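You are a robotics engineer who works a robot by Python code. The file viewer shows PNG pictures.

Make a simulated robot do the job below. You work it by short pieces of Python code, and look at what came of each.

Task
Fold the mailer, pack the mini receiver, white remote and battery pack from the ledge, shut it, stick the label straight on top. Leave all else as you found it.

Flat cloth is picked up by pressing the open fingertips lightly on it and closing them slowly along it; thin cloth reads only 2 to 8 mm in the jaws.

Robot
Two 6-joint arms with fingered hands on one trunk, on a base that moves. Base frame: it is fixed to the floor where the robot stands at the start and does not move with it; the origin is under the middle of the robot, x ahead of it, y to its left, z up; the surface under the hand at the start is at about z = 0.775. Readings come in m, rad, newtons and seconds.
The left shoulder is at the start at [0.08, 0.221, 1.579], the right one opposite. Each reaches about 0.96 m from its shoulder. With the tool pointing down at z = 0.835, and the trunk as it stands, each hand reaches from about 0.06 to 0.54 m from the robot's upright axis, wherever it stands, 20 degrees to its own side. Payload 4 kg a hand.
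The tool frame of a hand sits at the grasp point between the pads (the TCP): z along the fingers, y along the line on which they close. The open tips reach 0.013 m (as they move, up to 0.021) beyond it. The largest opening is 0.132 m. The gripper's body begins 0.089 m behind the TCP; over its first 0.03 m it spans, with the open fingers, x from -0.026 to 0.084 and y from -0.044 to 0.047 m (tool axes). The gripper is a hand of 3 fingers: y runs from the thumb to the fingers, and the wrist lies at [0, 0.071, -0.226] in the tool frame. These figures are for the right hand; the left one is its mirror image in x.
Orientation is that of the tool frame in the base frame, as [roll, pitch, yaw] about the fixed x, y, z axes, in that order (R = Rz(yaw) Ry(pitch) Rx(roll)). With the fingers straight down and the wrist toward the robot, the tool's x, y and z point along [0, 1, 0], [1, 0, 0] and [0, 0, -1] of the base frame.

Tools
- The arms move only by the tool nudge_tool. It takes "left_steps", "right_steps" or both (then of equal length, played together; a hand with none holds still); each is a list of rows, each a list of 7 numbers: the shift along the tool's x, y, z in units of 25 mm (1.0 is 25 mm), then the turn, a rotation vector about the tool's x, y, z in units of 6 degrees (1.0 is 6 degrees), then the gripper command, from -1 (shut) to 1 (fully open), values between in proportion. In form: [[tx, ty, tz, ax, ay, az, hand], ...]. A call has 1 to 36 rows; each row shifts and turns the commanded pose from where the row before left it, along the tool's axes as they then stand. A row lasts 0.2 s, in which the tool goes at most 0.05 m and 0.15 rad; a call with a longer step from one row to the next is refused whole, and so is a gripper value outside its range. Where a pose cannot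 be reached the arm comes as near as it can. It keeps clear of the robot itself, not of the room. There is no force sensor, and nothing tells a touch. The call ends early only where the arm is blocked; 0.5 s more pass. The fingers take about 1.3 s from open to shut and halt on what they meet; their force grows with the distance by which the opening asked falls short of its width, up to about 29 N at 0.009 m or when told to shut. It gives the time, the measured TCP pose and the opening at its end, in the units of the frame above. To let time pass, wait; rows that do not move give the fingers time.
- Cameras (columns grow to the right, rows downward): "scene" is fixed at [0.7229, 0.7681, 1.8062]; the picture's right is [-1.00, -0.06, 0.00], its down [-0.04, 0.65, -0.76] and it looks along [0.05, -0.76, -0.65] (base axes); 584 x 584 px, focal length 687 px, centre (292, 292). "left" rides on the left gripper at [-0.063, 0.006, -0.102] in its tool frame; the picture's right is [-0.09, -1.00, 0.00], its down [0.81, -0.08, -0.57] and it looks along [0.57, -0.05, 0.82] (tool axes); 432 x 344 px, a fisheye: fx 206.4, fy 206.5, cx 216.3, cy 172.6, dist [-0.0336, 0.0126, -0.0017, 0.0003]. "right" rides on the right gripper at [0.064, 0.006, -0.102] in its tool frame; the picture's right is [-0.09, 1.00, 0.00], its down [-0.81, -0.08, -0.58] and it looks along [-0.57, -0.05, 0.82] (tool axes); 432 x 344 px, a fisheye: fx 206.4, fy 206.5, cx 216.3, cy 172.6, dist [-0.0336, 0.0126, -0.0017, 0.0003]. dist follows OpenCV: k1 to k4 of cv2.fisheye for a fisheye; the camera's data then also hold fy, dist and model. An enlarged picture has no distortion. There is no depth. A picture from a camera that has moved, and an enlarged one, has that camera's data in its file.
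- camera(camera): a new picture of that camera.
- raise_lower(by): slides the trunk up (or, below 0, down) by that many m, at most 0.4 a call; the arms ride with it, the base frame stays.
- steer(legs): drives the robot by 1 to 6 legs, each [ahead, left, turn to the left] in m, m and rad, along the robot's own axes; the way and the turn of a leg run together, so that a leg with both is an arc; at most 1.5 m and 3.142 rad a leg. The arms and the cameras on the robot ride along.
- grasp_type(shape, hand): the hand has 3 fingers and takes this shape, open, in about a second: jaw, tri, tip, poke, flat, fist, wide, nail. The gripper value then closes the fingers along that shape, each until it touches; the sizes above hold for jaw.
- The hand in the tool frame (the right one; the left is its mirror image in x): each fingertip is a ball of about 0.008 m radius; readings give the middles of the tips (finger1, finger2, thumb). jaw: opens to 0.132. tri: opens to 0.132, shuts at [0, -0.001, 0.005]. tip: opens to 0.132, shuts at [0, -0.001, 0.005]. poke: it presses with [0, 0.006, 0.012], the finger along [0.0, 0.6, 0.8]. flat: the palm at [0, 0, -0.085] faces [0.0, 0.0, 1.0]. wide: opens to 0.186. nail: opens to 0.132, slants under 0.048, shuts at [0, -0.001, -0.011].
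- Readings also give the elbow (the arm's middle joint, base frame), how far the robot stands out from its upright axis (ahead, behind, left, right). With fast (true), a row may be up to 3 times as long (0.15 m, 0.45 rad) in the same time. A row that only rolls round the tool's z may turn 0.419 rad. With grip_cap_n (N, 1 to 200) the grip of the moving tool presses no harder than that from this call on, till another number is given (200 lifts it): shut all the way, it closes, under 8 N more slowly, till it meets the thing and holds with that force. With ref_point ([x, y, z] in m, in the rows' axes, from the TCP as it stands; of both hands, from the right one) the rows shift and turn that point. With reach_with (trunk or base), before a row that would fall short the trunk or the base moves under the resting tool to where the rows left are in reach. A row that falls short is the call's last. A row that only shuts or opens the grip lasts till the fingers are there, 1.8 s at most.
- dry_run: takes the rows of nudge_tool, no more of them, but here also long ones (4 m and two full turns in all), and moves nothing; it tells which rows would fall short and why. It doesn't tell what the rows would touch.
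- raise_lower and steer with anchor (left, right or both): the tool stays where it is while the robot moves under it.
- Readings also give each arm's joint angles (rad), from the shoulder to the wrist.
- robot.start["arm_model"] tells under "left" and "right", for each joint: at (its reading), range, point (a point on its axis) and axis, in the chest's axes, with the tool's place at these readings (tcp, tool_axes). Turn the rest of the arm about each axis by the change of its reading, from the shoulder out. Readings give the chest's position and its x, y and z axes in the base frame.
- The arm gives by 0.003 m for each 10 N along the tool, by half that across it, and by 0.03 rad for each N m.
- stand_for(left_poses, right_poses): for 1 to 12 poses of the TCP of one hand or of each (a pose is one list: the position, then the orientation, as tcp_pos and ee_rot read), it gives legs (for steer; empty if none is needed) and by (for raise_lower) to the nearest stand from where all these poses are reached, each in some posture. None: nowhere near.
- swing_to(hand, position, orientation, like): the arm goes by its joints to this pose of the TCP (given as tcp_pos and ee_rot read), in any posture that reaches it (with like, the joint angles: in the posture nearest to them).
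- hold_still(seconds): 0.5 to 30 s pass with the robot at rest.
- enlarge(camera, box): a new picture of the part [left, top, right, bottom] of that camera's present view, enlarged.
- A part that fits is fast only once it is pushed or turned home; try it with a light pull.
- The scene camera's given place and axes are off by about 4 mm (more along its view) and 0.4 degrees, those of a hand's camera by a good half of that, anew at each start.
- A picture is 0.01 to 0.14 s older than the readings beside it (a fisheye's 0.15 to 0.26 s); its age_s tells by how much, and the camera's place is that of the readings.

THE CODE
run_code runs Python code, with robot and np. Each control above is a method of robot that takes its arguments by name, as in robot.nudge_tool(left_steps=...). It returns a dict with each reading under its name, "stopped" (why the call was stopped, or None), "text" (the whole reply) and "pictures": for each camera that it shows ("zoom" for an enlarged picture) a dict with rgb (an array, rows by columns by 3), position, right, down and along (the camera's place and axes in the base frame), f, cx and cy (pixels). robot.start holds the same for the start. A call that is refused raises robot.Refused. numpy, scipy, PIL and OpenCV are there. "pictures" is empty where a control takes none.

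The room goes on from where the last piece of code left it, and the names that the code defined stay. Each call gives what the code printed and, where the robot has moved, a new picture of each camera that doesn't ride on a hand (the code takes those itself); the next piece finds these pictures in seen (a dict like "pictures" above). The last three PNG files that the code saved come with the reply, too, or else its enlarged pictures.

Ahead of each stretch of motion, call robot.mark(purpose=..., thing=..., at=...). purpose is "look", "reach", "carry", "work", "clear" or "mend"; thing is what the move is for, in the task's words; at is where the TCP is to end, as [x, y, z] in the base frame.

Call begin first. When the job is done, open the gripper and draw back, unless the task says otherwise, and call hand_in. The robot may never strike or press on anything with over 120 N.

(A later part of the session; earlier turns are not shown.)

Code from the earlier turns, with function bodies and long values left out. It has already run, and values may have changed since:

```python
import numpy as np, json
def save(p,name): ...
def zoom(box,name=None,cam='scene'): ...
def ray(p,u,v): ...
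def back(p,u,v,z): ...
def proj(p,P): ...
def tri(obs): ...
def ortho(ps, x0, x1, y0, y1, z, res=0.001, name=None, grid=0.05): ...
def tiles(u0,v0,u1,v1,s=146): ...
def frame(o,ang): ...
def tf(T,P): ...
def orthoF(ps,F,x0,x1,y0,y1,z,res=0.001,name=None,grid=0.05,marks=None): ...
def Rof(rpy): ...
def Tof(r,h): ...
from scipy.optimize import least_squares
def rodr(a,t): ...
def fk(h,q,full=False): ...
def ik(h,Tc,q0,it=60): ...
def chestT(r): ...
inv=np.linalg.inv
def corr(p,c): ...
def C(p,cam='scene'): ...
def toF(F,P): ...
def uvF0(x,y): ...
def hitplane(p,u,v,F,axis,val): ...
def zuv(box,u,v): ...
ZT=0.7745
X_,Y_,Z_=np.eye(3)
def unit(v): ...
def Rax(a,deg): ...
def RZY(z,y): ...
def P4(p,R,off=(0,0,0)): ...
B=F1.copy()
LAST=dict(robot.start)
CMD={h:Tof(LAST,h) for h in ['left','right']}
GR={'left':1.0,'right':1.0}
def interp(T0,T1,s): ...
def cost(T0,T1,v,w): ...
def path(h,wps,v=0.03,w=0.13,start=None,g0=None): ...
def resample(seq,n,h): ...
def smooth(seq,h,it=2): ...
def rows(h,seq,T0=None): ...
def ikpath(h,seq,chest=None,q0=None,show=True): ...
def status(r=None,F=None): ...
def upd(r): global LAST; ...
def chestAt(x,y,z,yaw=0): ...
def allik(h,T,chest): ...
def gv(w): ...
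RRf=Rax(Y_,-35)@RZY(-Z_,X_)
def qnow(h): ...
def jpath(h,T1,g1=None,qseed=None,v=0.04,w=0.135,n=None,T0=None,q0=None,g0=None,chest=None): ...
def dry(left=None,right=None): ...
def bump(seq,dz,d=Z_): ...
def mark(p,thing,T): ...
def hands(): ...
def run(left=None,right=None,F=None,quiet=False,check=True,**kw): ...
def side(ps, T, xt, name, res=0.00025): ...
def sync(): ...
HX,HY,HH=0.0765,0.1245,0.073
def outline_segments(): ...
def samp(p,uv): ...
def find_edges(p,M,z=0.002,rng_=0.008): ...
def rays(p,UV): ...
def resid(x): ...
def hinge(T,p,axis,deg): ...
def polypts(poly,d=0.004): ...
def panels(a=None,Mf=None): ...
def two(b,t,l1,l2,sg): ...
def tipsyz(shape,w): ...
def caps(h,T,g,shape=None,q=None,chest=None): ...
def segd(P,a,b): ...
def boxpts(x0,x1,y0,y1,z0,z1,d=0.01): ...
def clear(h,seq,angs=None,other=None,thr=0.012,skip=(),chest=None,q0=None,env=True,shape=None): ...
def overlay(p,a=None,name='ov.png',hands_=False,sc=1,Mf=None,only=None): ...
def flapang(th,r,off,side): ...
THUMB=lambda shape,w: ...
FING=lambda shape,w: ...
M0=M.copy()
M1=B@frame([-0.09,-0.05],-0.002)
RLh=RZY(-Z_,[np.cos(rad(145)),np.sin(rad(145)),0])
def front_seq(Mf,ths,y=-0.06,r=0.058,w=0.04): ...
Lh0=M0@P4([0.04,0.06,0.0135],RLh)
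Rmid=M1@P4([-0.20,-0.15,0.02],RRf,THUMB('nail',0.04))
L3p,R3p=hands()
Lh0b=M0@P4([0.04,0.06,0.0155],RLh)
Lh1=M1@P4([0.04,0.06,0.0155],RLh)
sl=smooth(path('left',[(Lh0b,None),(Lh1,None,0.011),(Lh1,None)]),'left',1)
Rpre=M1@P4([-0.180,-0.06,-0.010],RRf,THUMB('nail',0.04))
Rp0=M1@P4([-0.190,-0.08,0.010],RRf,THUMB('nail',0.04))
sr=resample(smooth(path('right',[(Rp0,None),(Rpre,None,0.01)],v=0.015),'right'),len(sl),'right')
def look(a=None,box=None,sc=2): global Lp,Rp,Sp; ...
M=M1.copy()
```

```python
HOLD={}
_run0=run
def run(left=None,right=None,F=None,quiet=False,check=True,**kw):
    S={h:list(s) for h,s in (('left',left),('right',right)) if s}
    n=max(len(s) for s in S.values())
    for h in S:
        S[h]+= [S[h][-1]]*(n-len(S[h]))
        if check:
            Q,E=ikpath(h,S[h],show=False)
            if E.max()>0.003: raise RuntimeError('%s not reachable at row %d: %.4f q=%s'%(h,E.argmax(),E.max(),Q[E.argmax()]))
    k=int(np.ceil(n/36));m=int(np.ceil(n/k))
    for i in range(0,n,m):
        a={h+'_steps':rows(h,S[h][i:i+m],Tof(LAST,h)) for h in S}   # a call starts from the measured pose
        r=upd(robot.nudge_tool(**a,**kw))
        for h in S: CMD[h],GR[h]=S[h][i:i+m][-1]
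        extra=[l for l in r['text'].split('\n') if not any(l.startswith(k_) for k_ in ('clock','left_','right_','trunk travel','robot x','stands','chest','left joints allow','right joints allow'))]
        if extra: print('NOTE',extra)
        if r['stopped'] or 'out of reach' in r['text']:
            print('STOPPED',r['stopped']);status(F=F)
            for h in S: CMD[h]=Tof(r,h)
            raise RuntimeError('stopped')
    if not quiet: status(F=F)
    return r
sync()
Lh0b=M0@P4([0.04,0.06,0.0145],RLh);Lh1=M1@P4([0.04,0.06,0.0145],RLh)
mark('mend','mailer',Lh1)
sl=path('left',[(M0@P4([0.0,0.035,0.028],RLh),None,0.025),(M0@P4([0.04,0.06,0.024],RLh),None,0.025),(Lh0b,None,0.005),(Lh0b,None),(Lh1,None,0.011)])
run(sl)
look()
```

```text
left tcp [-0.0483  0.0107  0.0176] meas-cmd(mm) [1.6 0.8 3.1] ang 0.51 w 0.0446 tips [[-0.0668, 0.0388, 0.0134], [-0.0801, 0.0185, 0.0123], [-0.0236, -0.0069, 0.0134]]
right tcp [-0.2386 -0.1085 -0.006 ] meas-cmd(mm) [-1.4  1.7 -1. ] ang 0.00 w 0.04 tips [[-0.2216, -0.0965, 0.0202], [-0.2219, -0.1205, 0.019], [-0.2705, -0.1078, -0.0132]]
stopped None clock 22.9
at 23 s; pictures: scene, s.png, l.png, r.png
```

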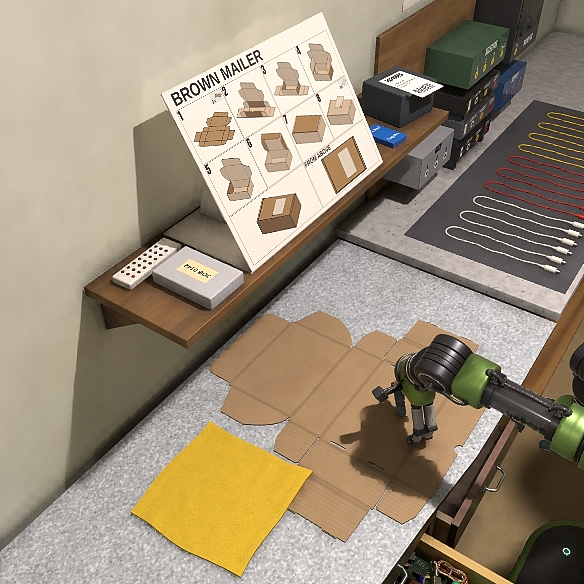

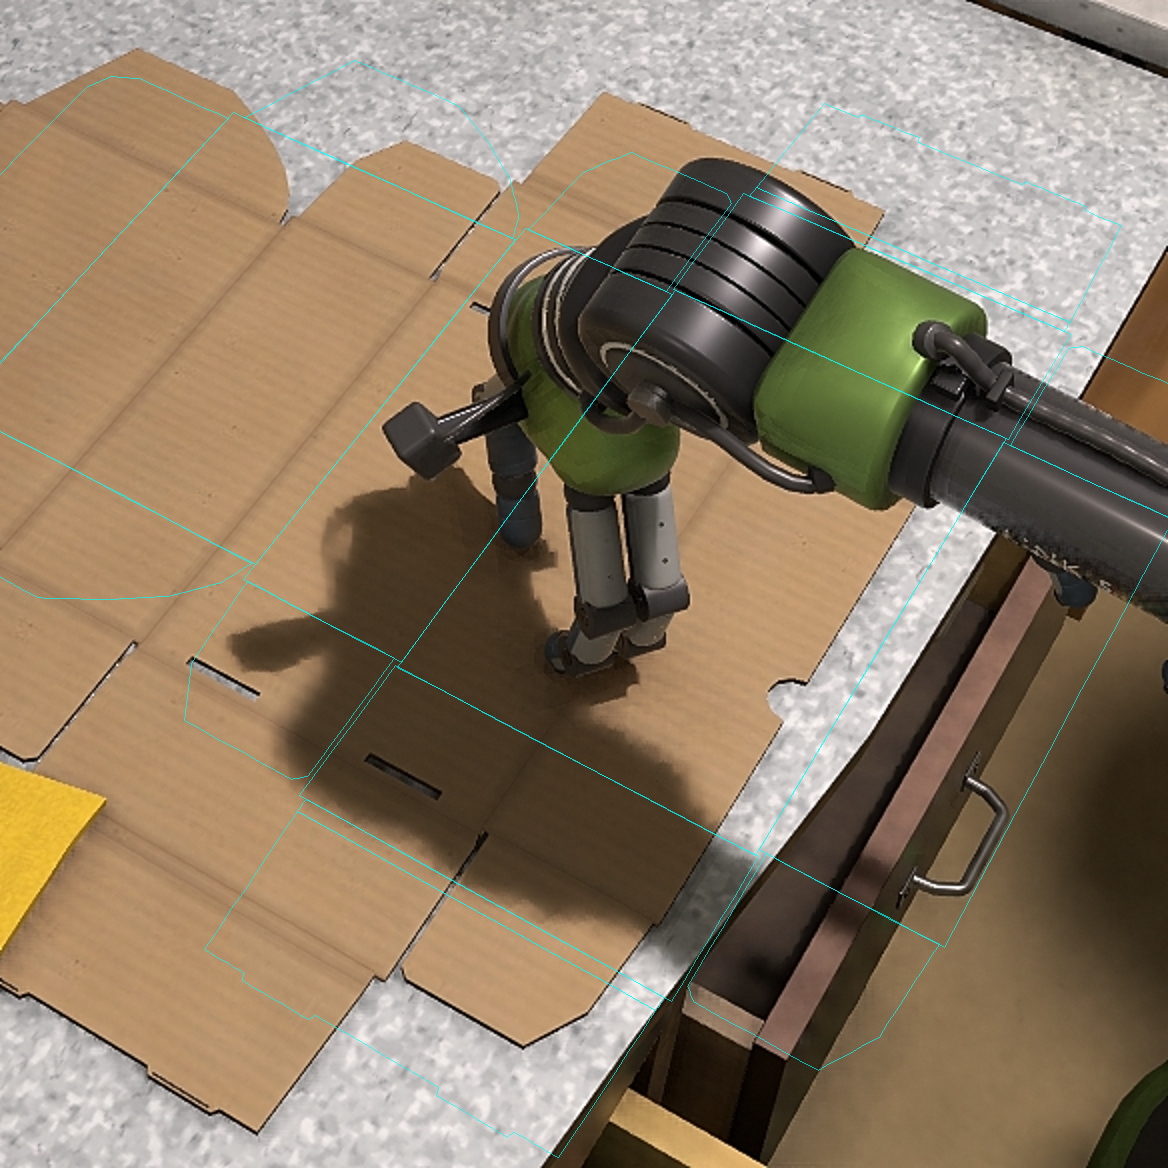

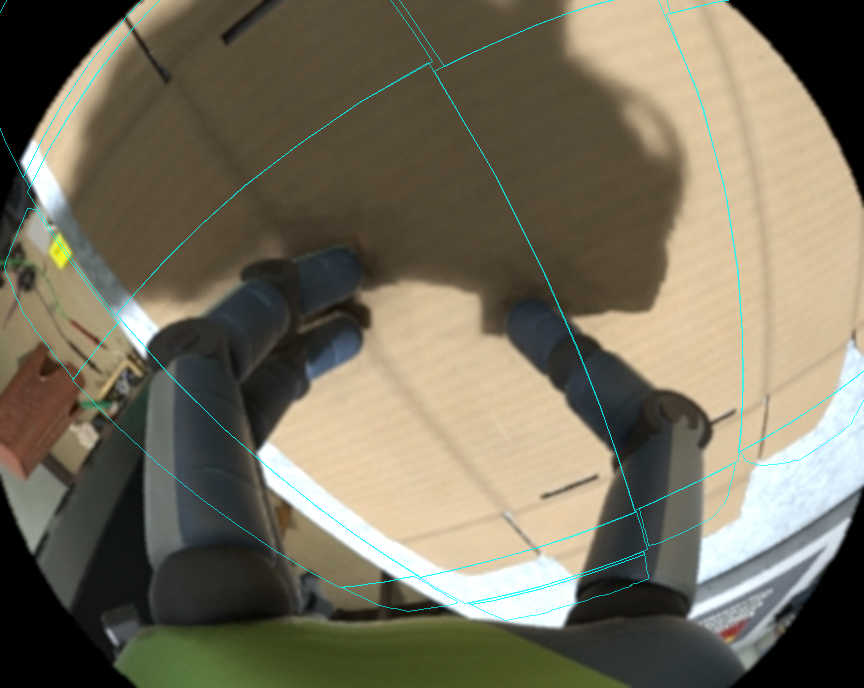

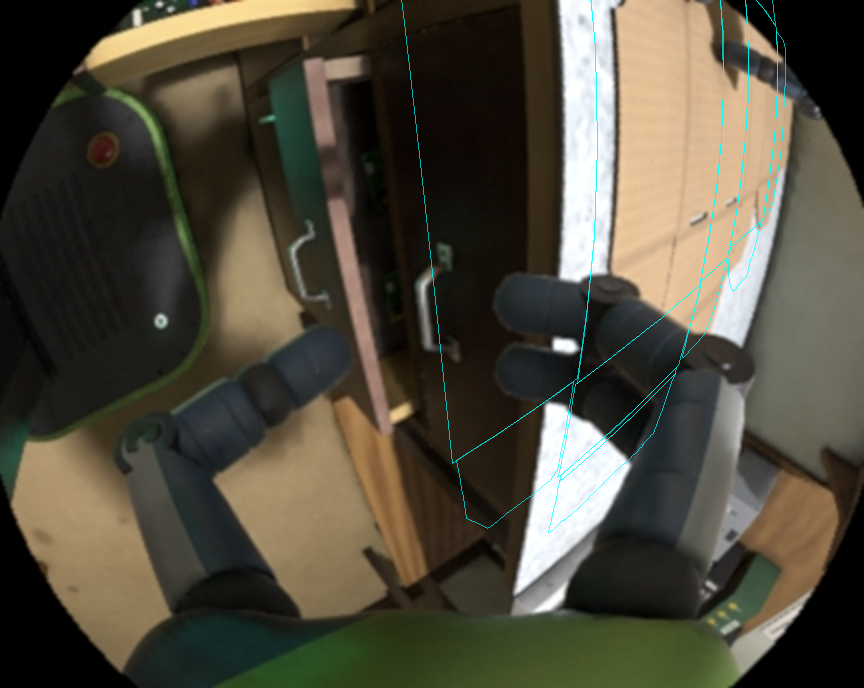

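```python
print(LAST['chest axes'],LAST['chest position'])
sync()
Lh0b=M0@P4([0.07,0.05,0.0125],RLh);Lh1=M1@P4([0.07,0.05,0.0125],RLh)
mark('mend','mailer',Lh1)
Lhalf=interp(Lh0b,Lh1,0.3)
sl=path('left',[(M0@P4([-0.03,0.017,0.032],RLh),0.0,0.025),(M0@P4([0.07,0.05,0.030],RLh),1.0,0.022),(M0@P4([0.07,0.05,0.020],RLh),None,0.005),(Lh0b,None,0.004),(Lh0b,None),(Lhalf,None,0.011)])
run(sl);print(LAST['chest axes'],LAST['chest position'])
M=interp(M0,M1,0.3);M[2,3]+=0.002
look()
```

```text
[[0.8537, -0.5208, -0.0006], [0.5208, 0.8537, -0.0003], [0.0007, 0.0, 1.0]] [0.0727, 0.0643, 1.4396]
left tcp [0.0455 0.034  0.0145] meas-cmd(mm) [ 1.5 -0.4  2. ] ang 0.34 w 0.1322 tips [[-0.0087, 0.0867, 0.0095], [-0.0224, 0.0678, 0.0101], [0.109, -0.0111, 0.0104]]
right tcp [-0.2384 -0.1086 -0.0062] meas-cmd(mm) [ 0.2 -0.1 -0.2] ang 0.00 w 0.04 tips [[-0.2214, -0.0966, 0.02], [-0.2217, -0.1206, 0.0188], [-0.2703, -0.1079, -0.0134]]
stopped None clock 26.3
[[0.8537, -0.5208, -0.0008], [0.5208, 0.8537, -0.0003], [0.0008, -0.0002, 1.0]] [0.073, 0.064, 1.4396]
at 26 s; pictures: scene, s.png, l.png, r.png
```

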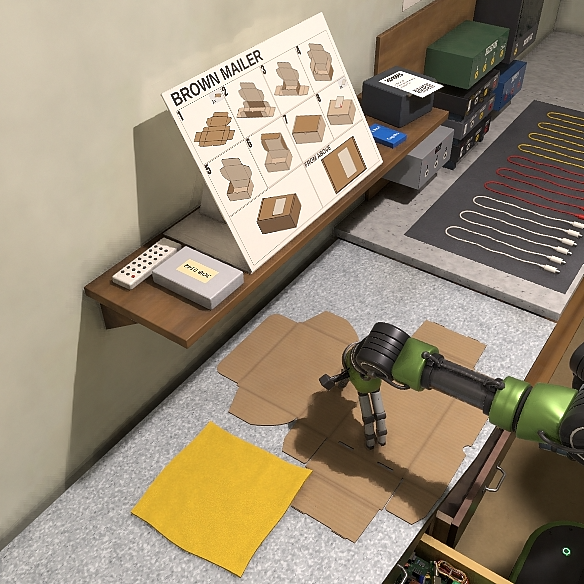

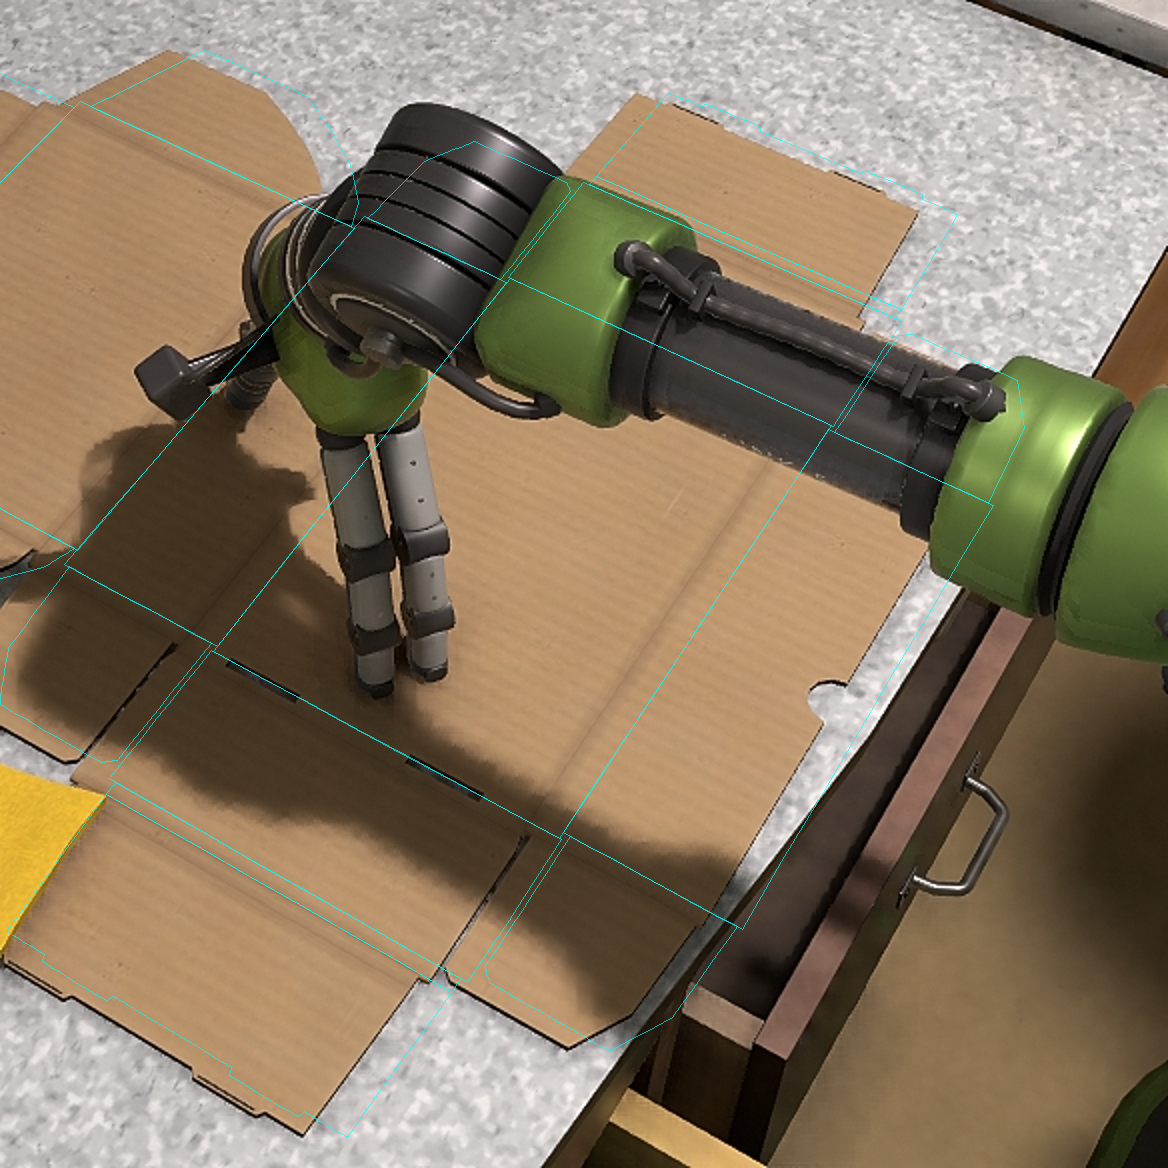

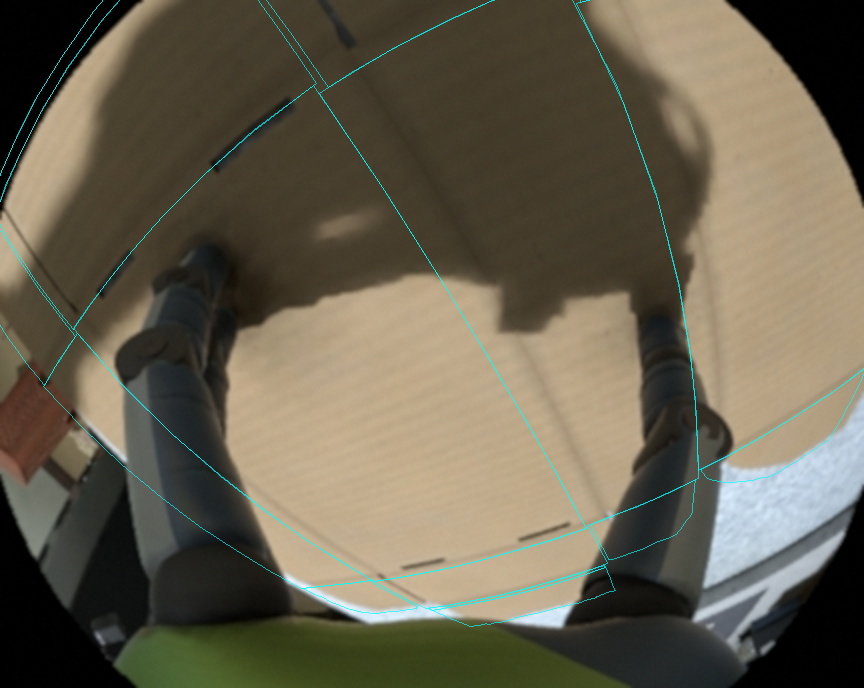

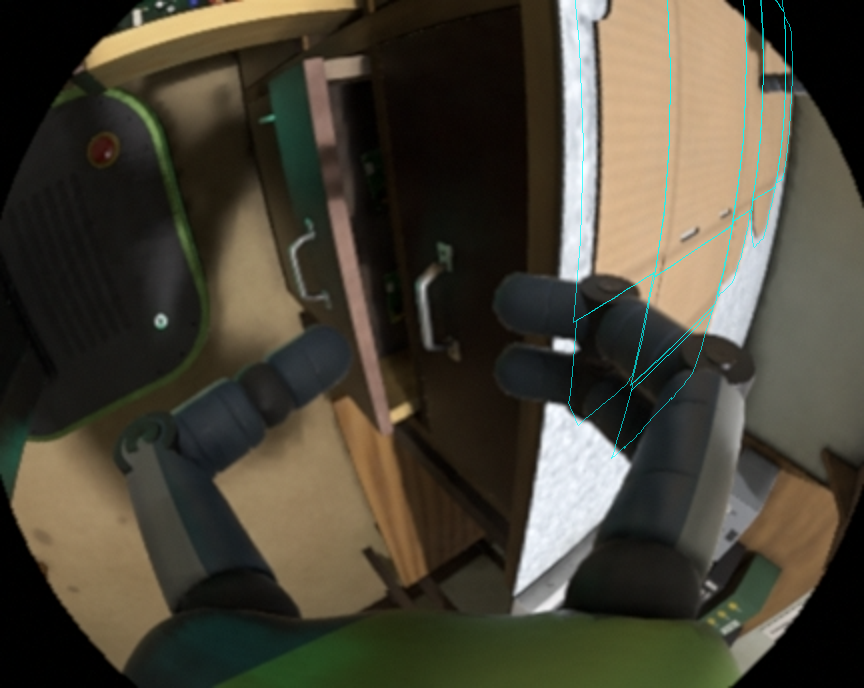

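```python
def fit_pose(ps,Mi,rngs=(0.015,0.008,0.005),excl=None):
    Mi=Mi.copy();Mi[2,3]=ZT
    for rg in rngs:
        D=[]
        for p_ in ps:
            for q,nr,uv in find_edges(p_,Mi,0.002,rg):
                if excl and excl(q): continue
                D.append((toF(Mi,back(p_,*uv,ZT+0.002))[:2],q,nr))
        P=np.array([d[0] for d in D]);q=np.array([d[1] for d in D]);nr=np.array([d[2] for d in D])
        f=lambda x:((toF(frame(x[:2],x[2]),np.c_[P,np.zeros(len(P))])[:,:2]-q)*nr).sum(1)/0.001
        s_=least_squares(f,np.zeros(3),loss='soft_l1',x_scale=[0.001,0.001,0.005]);Mi=Mi@frame(s_.x[:2],s_.x[2])
    Mi[2,3]=ZT+0.001
    print('fit n',len(D),'rms %.2f'%np.sqrt(np.mean(f(s_.x)**2)),poseof(Mi));return Mi
def poseof(Mi):
    D=inv(B)@Mi;return D[:3,3].round(4),round(np.degrees(np.arctan2(D[1,0],D[0,0])),2)
Mn=fit_pose([Sp],interp(M0,M1,0.15));fit_pose([Lp],Mn)
d=M1[:3,3]-Mn[:3,3];d[2]=0
sync();T=CMD['left'].copy();T[:3,:3]=Lh1[:3,:3];T[2,3]-=0.0025;T2=T.copy();T2[:3,3]+=d
mark('carry','mailer',T2)
run(path('left',[(T,None),(T,None),(T2,None,0.008)]));print(LAST['chest axes'])
M=M1.copy();M[2,3]+=0.001
look()
```

```text
fit n 42 rms 0.47 (array([-0.0131, -0.0072,  0.001 ]), np.float64(0.01))
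fit n 8 rms 0.28 (array([-0.0122, -0.0121,  0.001 ]), np.float64(-0.55))
left tcp [-0.0305 -0.0092  0.0145] meas-cmd(mm) [ 1.  -0.5  2.5] ang 0.37 w 0.1317 tips [[-0.0829, 0.0424, 0.0093], [-0.0967, 0.0234, 0.0096], [0.0315, -0.0529, 0.0089]]
right tcp [-0.2387 -0.1087 -0.0059] meas-cmd(mm) [-0.3 -0.1  0.3] ang 0.00 w 0.04 tips [[-0.2217, -0.0967, 0.0203], [-0.222, -0.1206, 0.0191], [-0.2706, -0.1079, -0.0131]]
stopped None clock 29.8
[[0.8537, -0.5208, -0.0004], [0.5208, 0.8537, -0.0001], [0.0004, -0.0001, 1.0]]
at 30 s; pictures: scene, s.png, l.png, r.png
```

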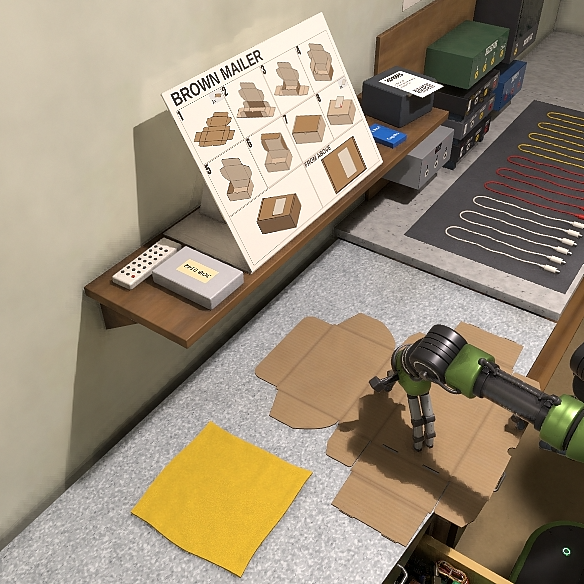

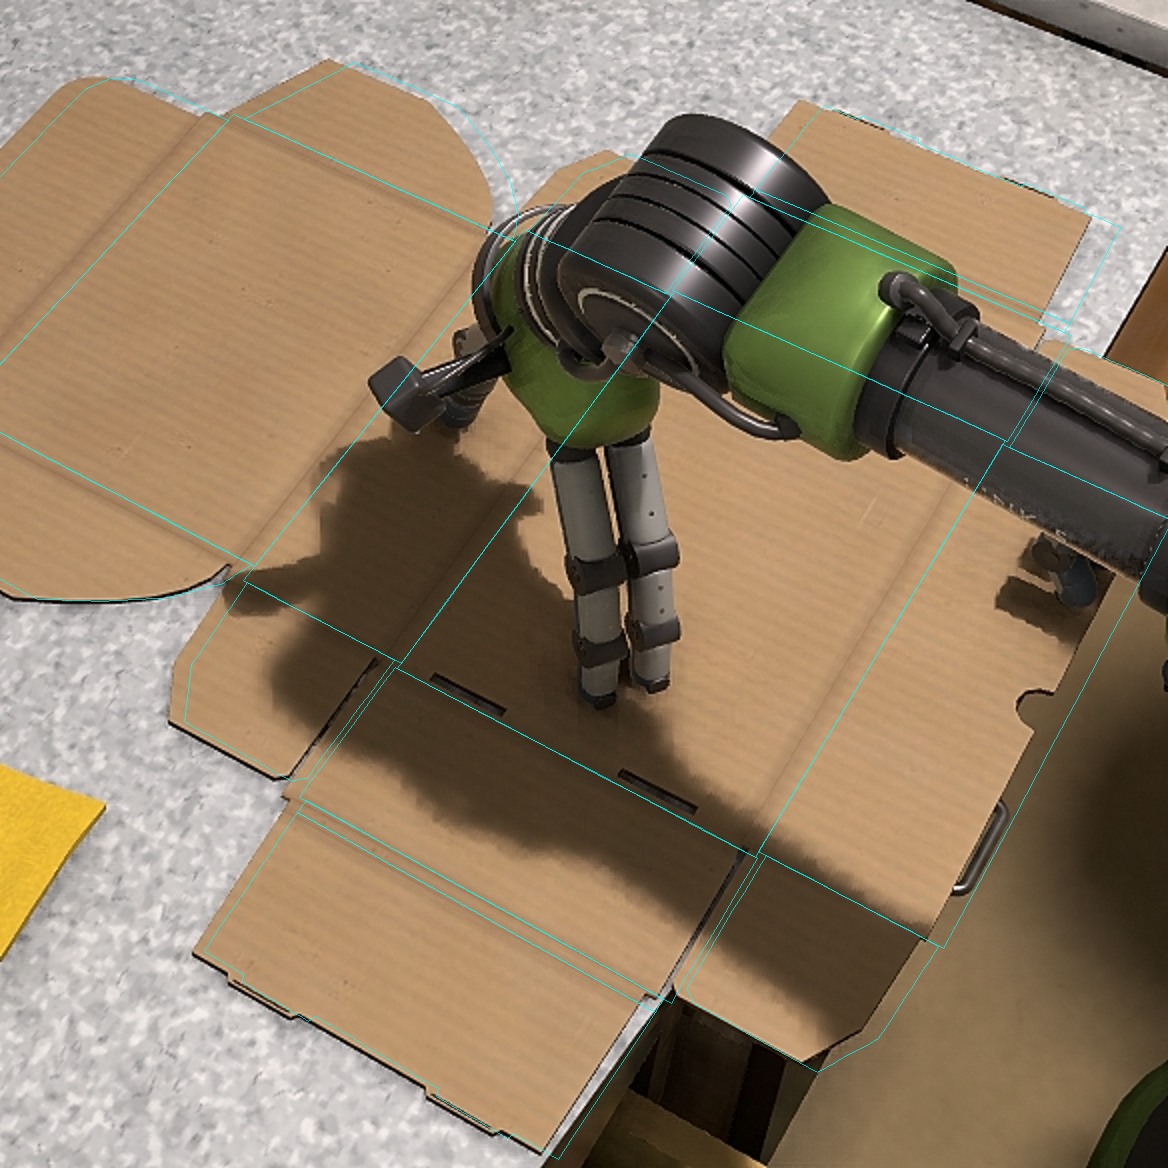

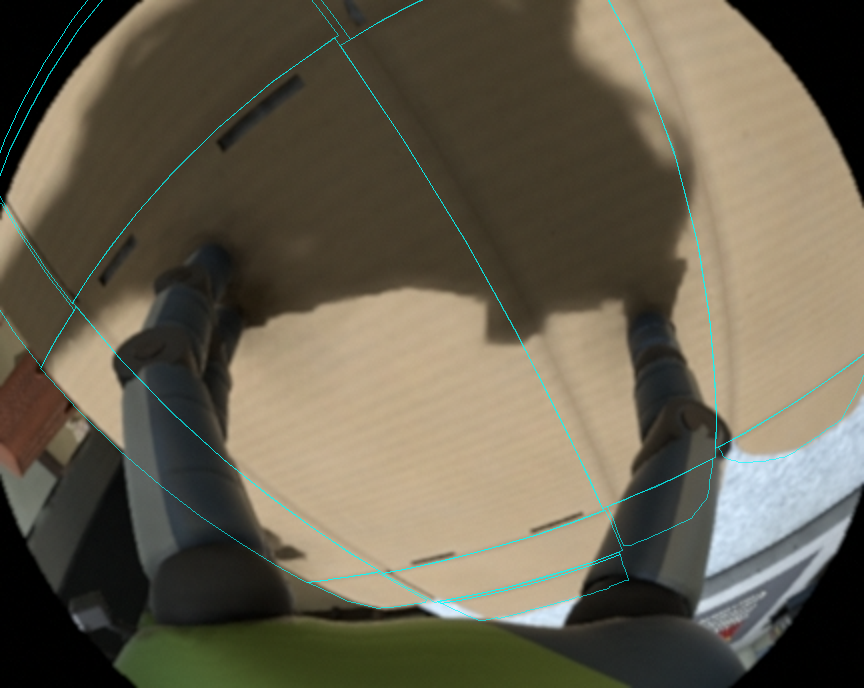

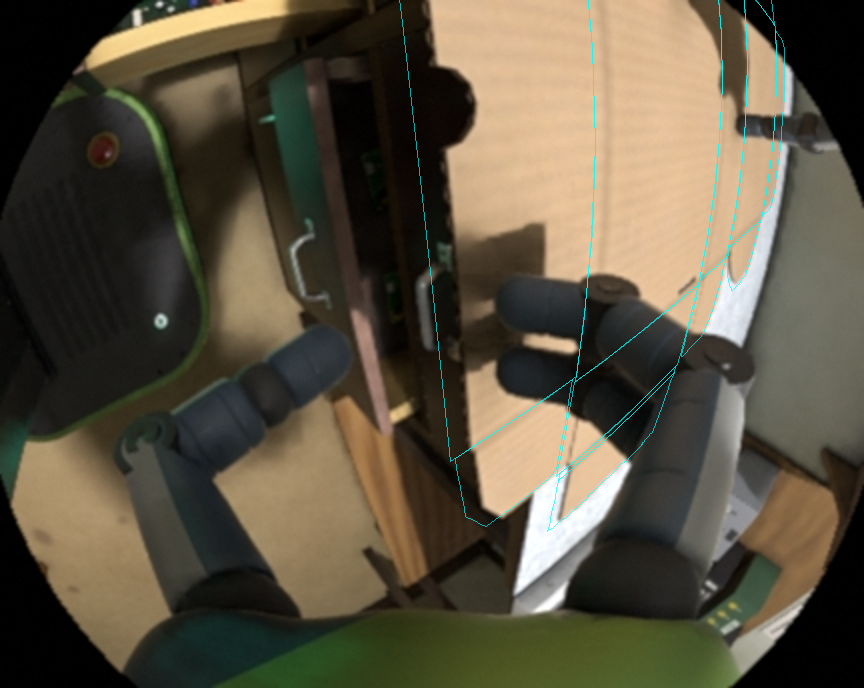

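```python
M=fit_pose([Sp],M)
def front_seq(Mf,ths,y=-0.065,r=0.057,w=0.04):
    out=[]
    for th in ths:
        s_,z=flapang(th,r,0.0095,0);tilt=np.interp(th,[0,60,120],[35,30,24])
        out.append((Mf@P4([-HX-s_,y,z],Rax(Y_,-tilt)@RZY(-Z_,X_),THUMB('nail',w)),gv(w)))
    return out
ths=[-5]+list(range(2,113,10))
fs=front_seq(M,ths)
pre=path('right',[(fs[0][0],None,0.015)])
sr=pre+fs[1:]
clear('right',sr,[{'front':0}]*len(pre)+[{'front':t} for t in ths[1:]],other=(CMD['left'],1.0),thr=0.02)
clear('left',[(CMD['left'],1.0)],{'front':125},thr=0.03)
mark('work','mailer front wall',sr[-1][0])
run(None,sr)
look({'front':112})
```

```text
fit n 49 rms 0.69 (array([-0.0818, -0.0476,  0.001 ]), np.float64(0.75))
right 16 rows; max err 0.0000 margins [0.88 0.95 0.82 2.7  0.11 2.03] maxstep 0.05 q_end [-0.66  0.06  0.    1.63  0.17 -1.9   0.68]
  t2-front -1@4; ttip-front -1@4; ftip-front 10@3; ftip-table 11@3; ftip-base 12@3; ttip-drawer 15@3
left 1 rows; max err 0.0000 margins [1.74 1.14 1.03 2.48 1.08 0.47] maxstep 0.00 q_end [-0.13 -0.01  0.    1.54  0.38 -0.93  2.53]
  ftip-base -2@0; ttip-back -1@0; ftip-table -1@0; ttip-table -0@0; f2-base 14@0; f2-table 15@0; t2-back 19@0; t2-table 20@0; ftip-outL 26@0; f1-front 27@0; f2-front 27@0; ttip-base 28@0; ttip-lid 30@0
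left tcp [-0.0304 -0.0096  0.0138] meas-cmd(mm) [ 1.  -0.8  1.8] ang 0.31 w 0.1312 tips [[-0.0841, 0.0431, 0.0089], [-0.0975, 0.0231, 0.0093], [0.0314, -0.0536, 0.0099]]
right tcp [-0.1133 -0.1147  0.0595] meas-cmd(mm) [-0.3 -1.6  0.8] ang 0.20 w 0.0394 tips [[-0.0921, -0.1023, 0.0822], [-0.0921, -0.1263, 0.081], [-0.1433, -0.1146, 0.0601]]
stopped None clock 33.5
at 34 s; pictures: scene, s.png, l.png, r.png
```

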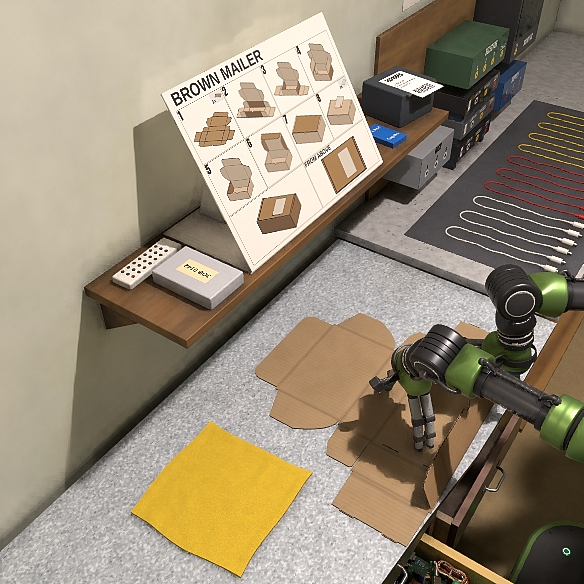

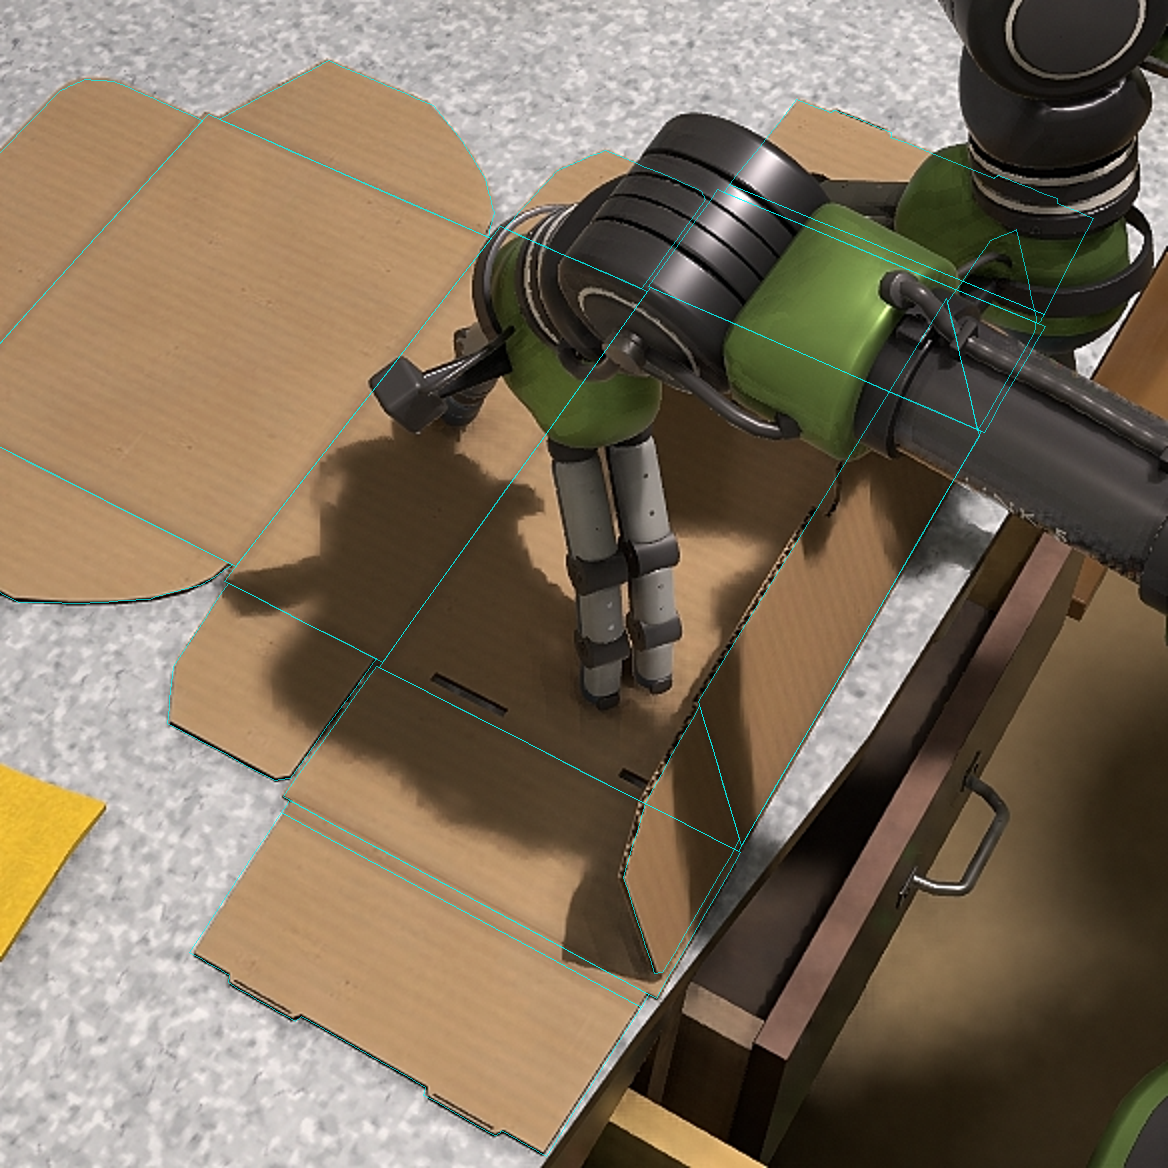

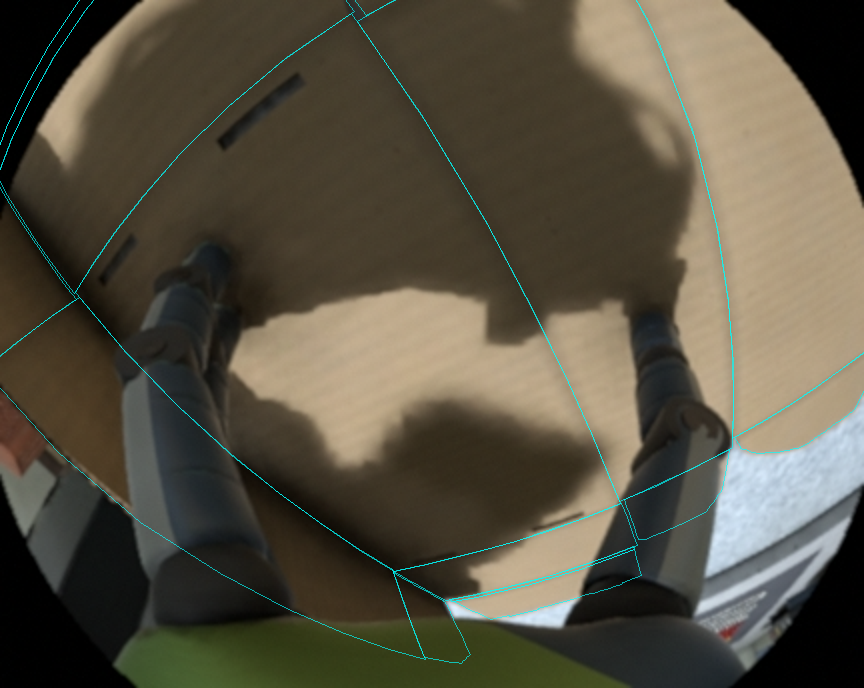

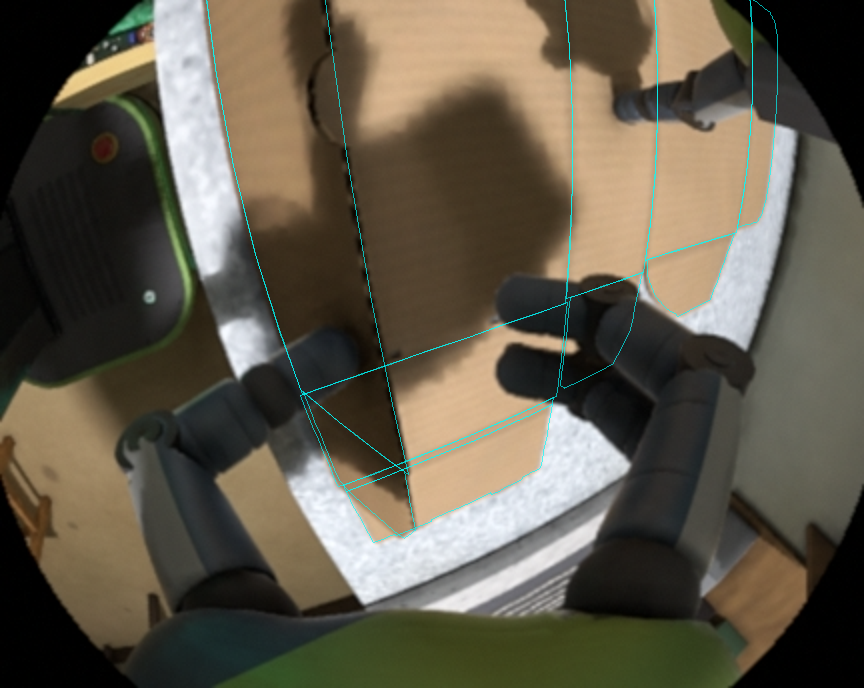

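```python
sr=front_seq(M,[102,92,82,72])
mark('work','mailer front wall',sr[-1][0])
run(None,sr)
look({'front':90})
```

```text
left tcp [-0.0304 -0.0097  0.0136] meas-cmd(mm) [ 1.  -0.9  1.6] ang 0.28 w 0.1313 tips [[-0.0841, 0.0429, 0.0086], [-0.0976, 0.0229, 0.0091], [0.0314, -0.0537, 0.0098]]
right tcp [-0.1531 -0.1137  0.0548] meas-cmd(mm) [-0.7 -0.2 -1. ] ang 0.19 w 0.0398 tips [[-0.1337, -0.1012, 0.079], [-0.1336, -0.1252, 0.0778], [-0.1843, -0.1142, 0.0511]]
stopped None clock 35.8
at 36 s; pictures: scene, s.png, l.png, r.png
```

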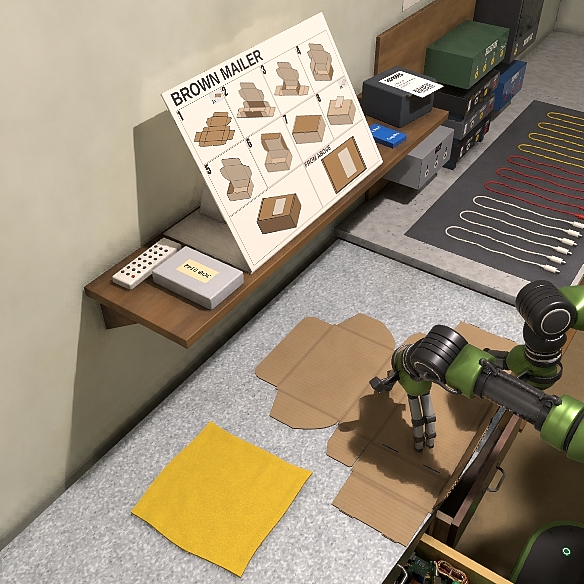

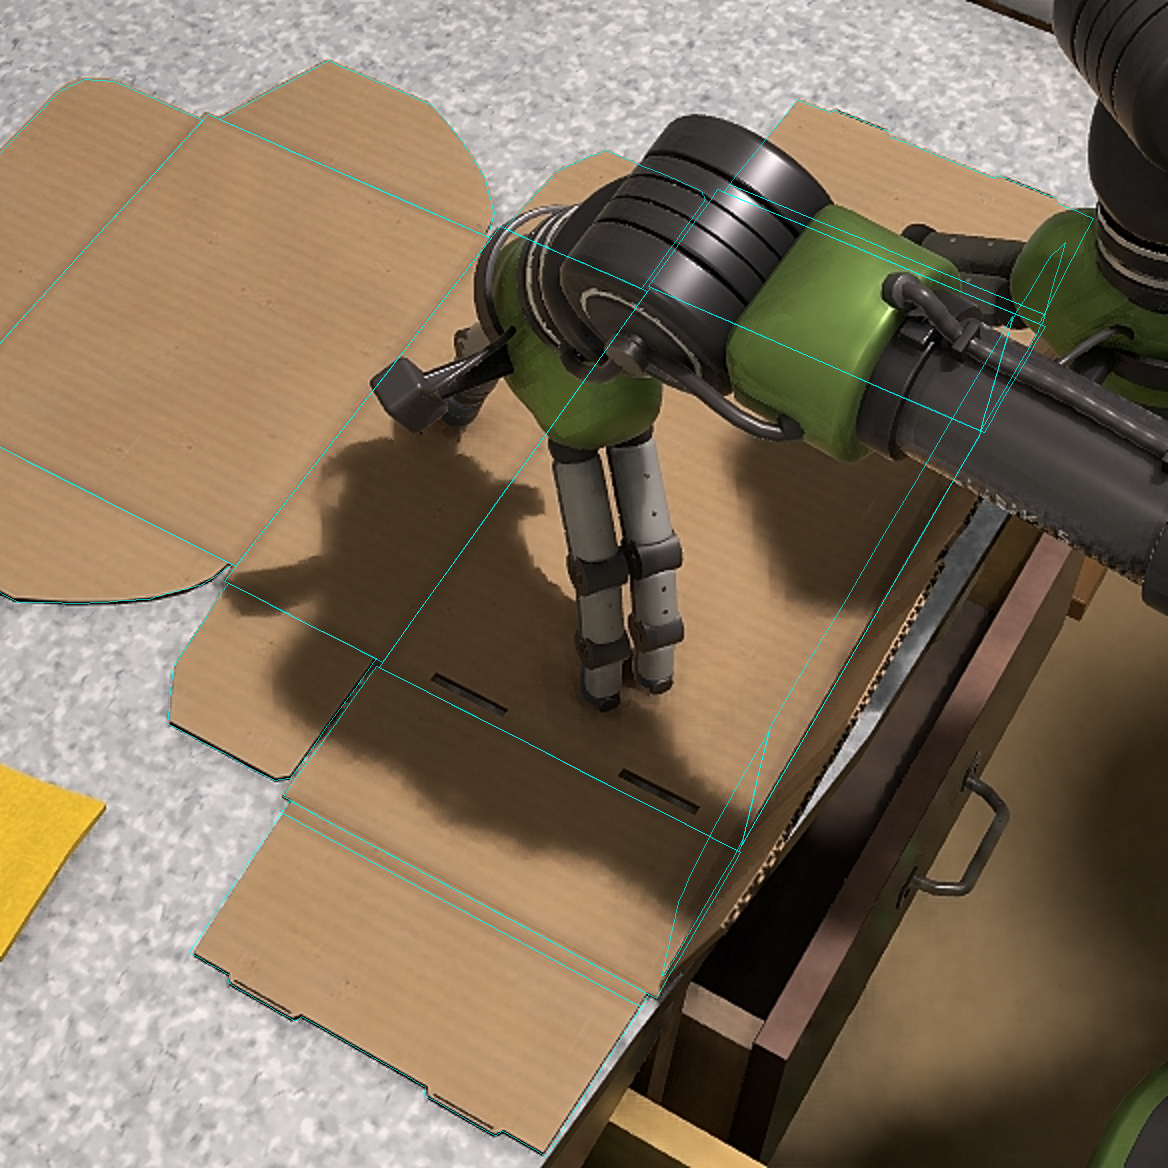

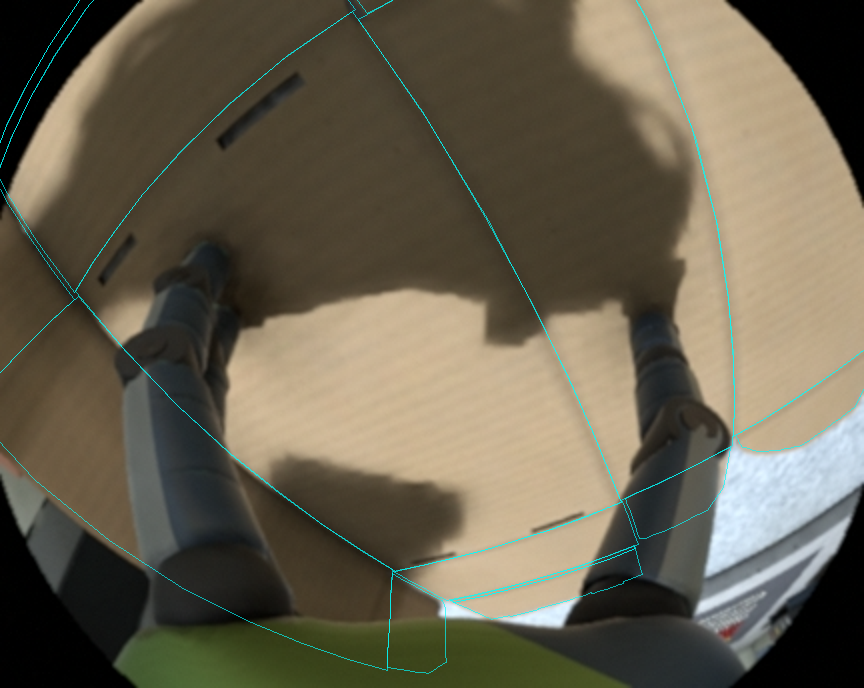

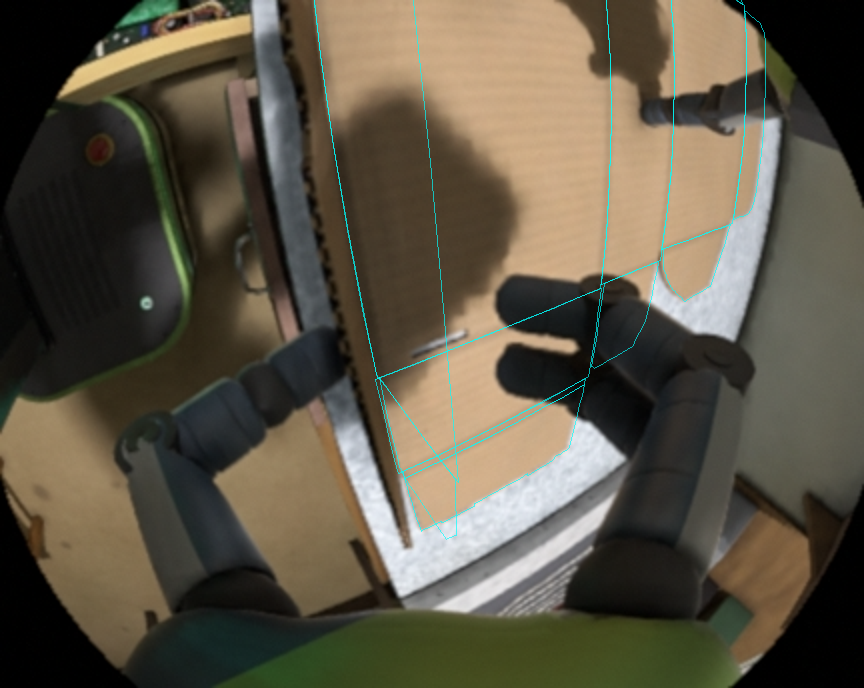

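```python
sr=front_seq(M,[62,52,42,32])
mark('work','mailer front wall',sr[-1][0])
run(None,sr)
look({'front':50})
```

```text
left tcp [-0.0305 -0.0097  0.0138] meas-cmd(mm) [ 0.9 -1.   1.8] ang 0.25 w 0.1317 tips [[-0.0843, 0.0428, 0.0088], [-0.0978, 0.0225, 0.0078], [0.0314, -0.0537, 0.0099]]
right tcp [-0.1772 -0.1126  0.0303] meas-cmd(mm) [2.2 1.3 1.7] ang 0.15 w 0.0399 tips [[-0.1592, -0.1001, 0.0556], [-0.1591, -0.1241, 0.0545], [-0.2081, -0.113, 0.0247]]
stopped None clock 37.0
at 37 s; pictures: scene, s.png, l.png, r.png
```

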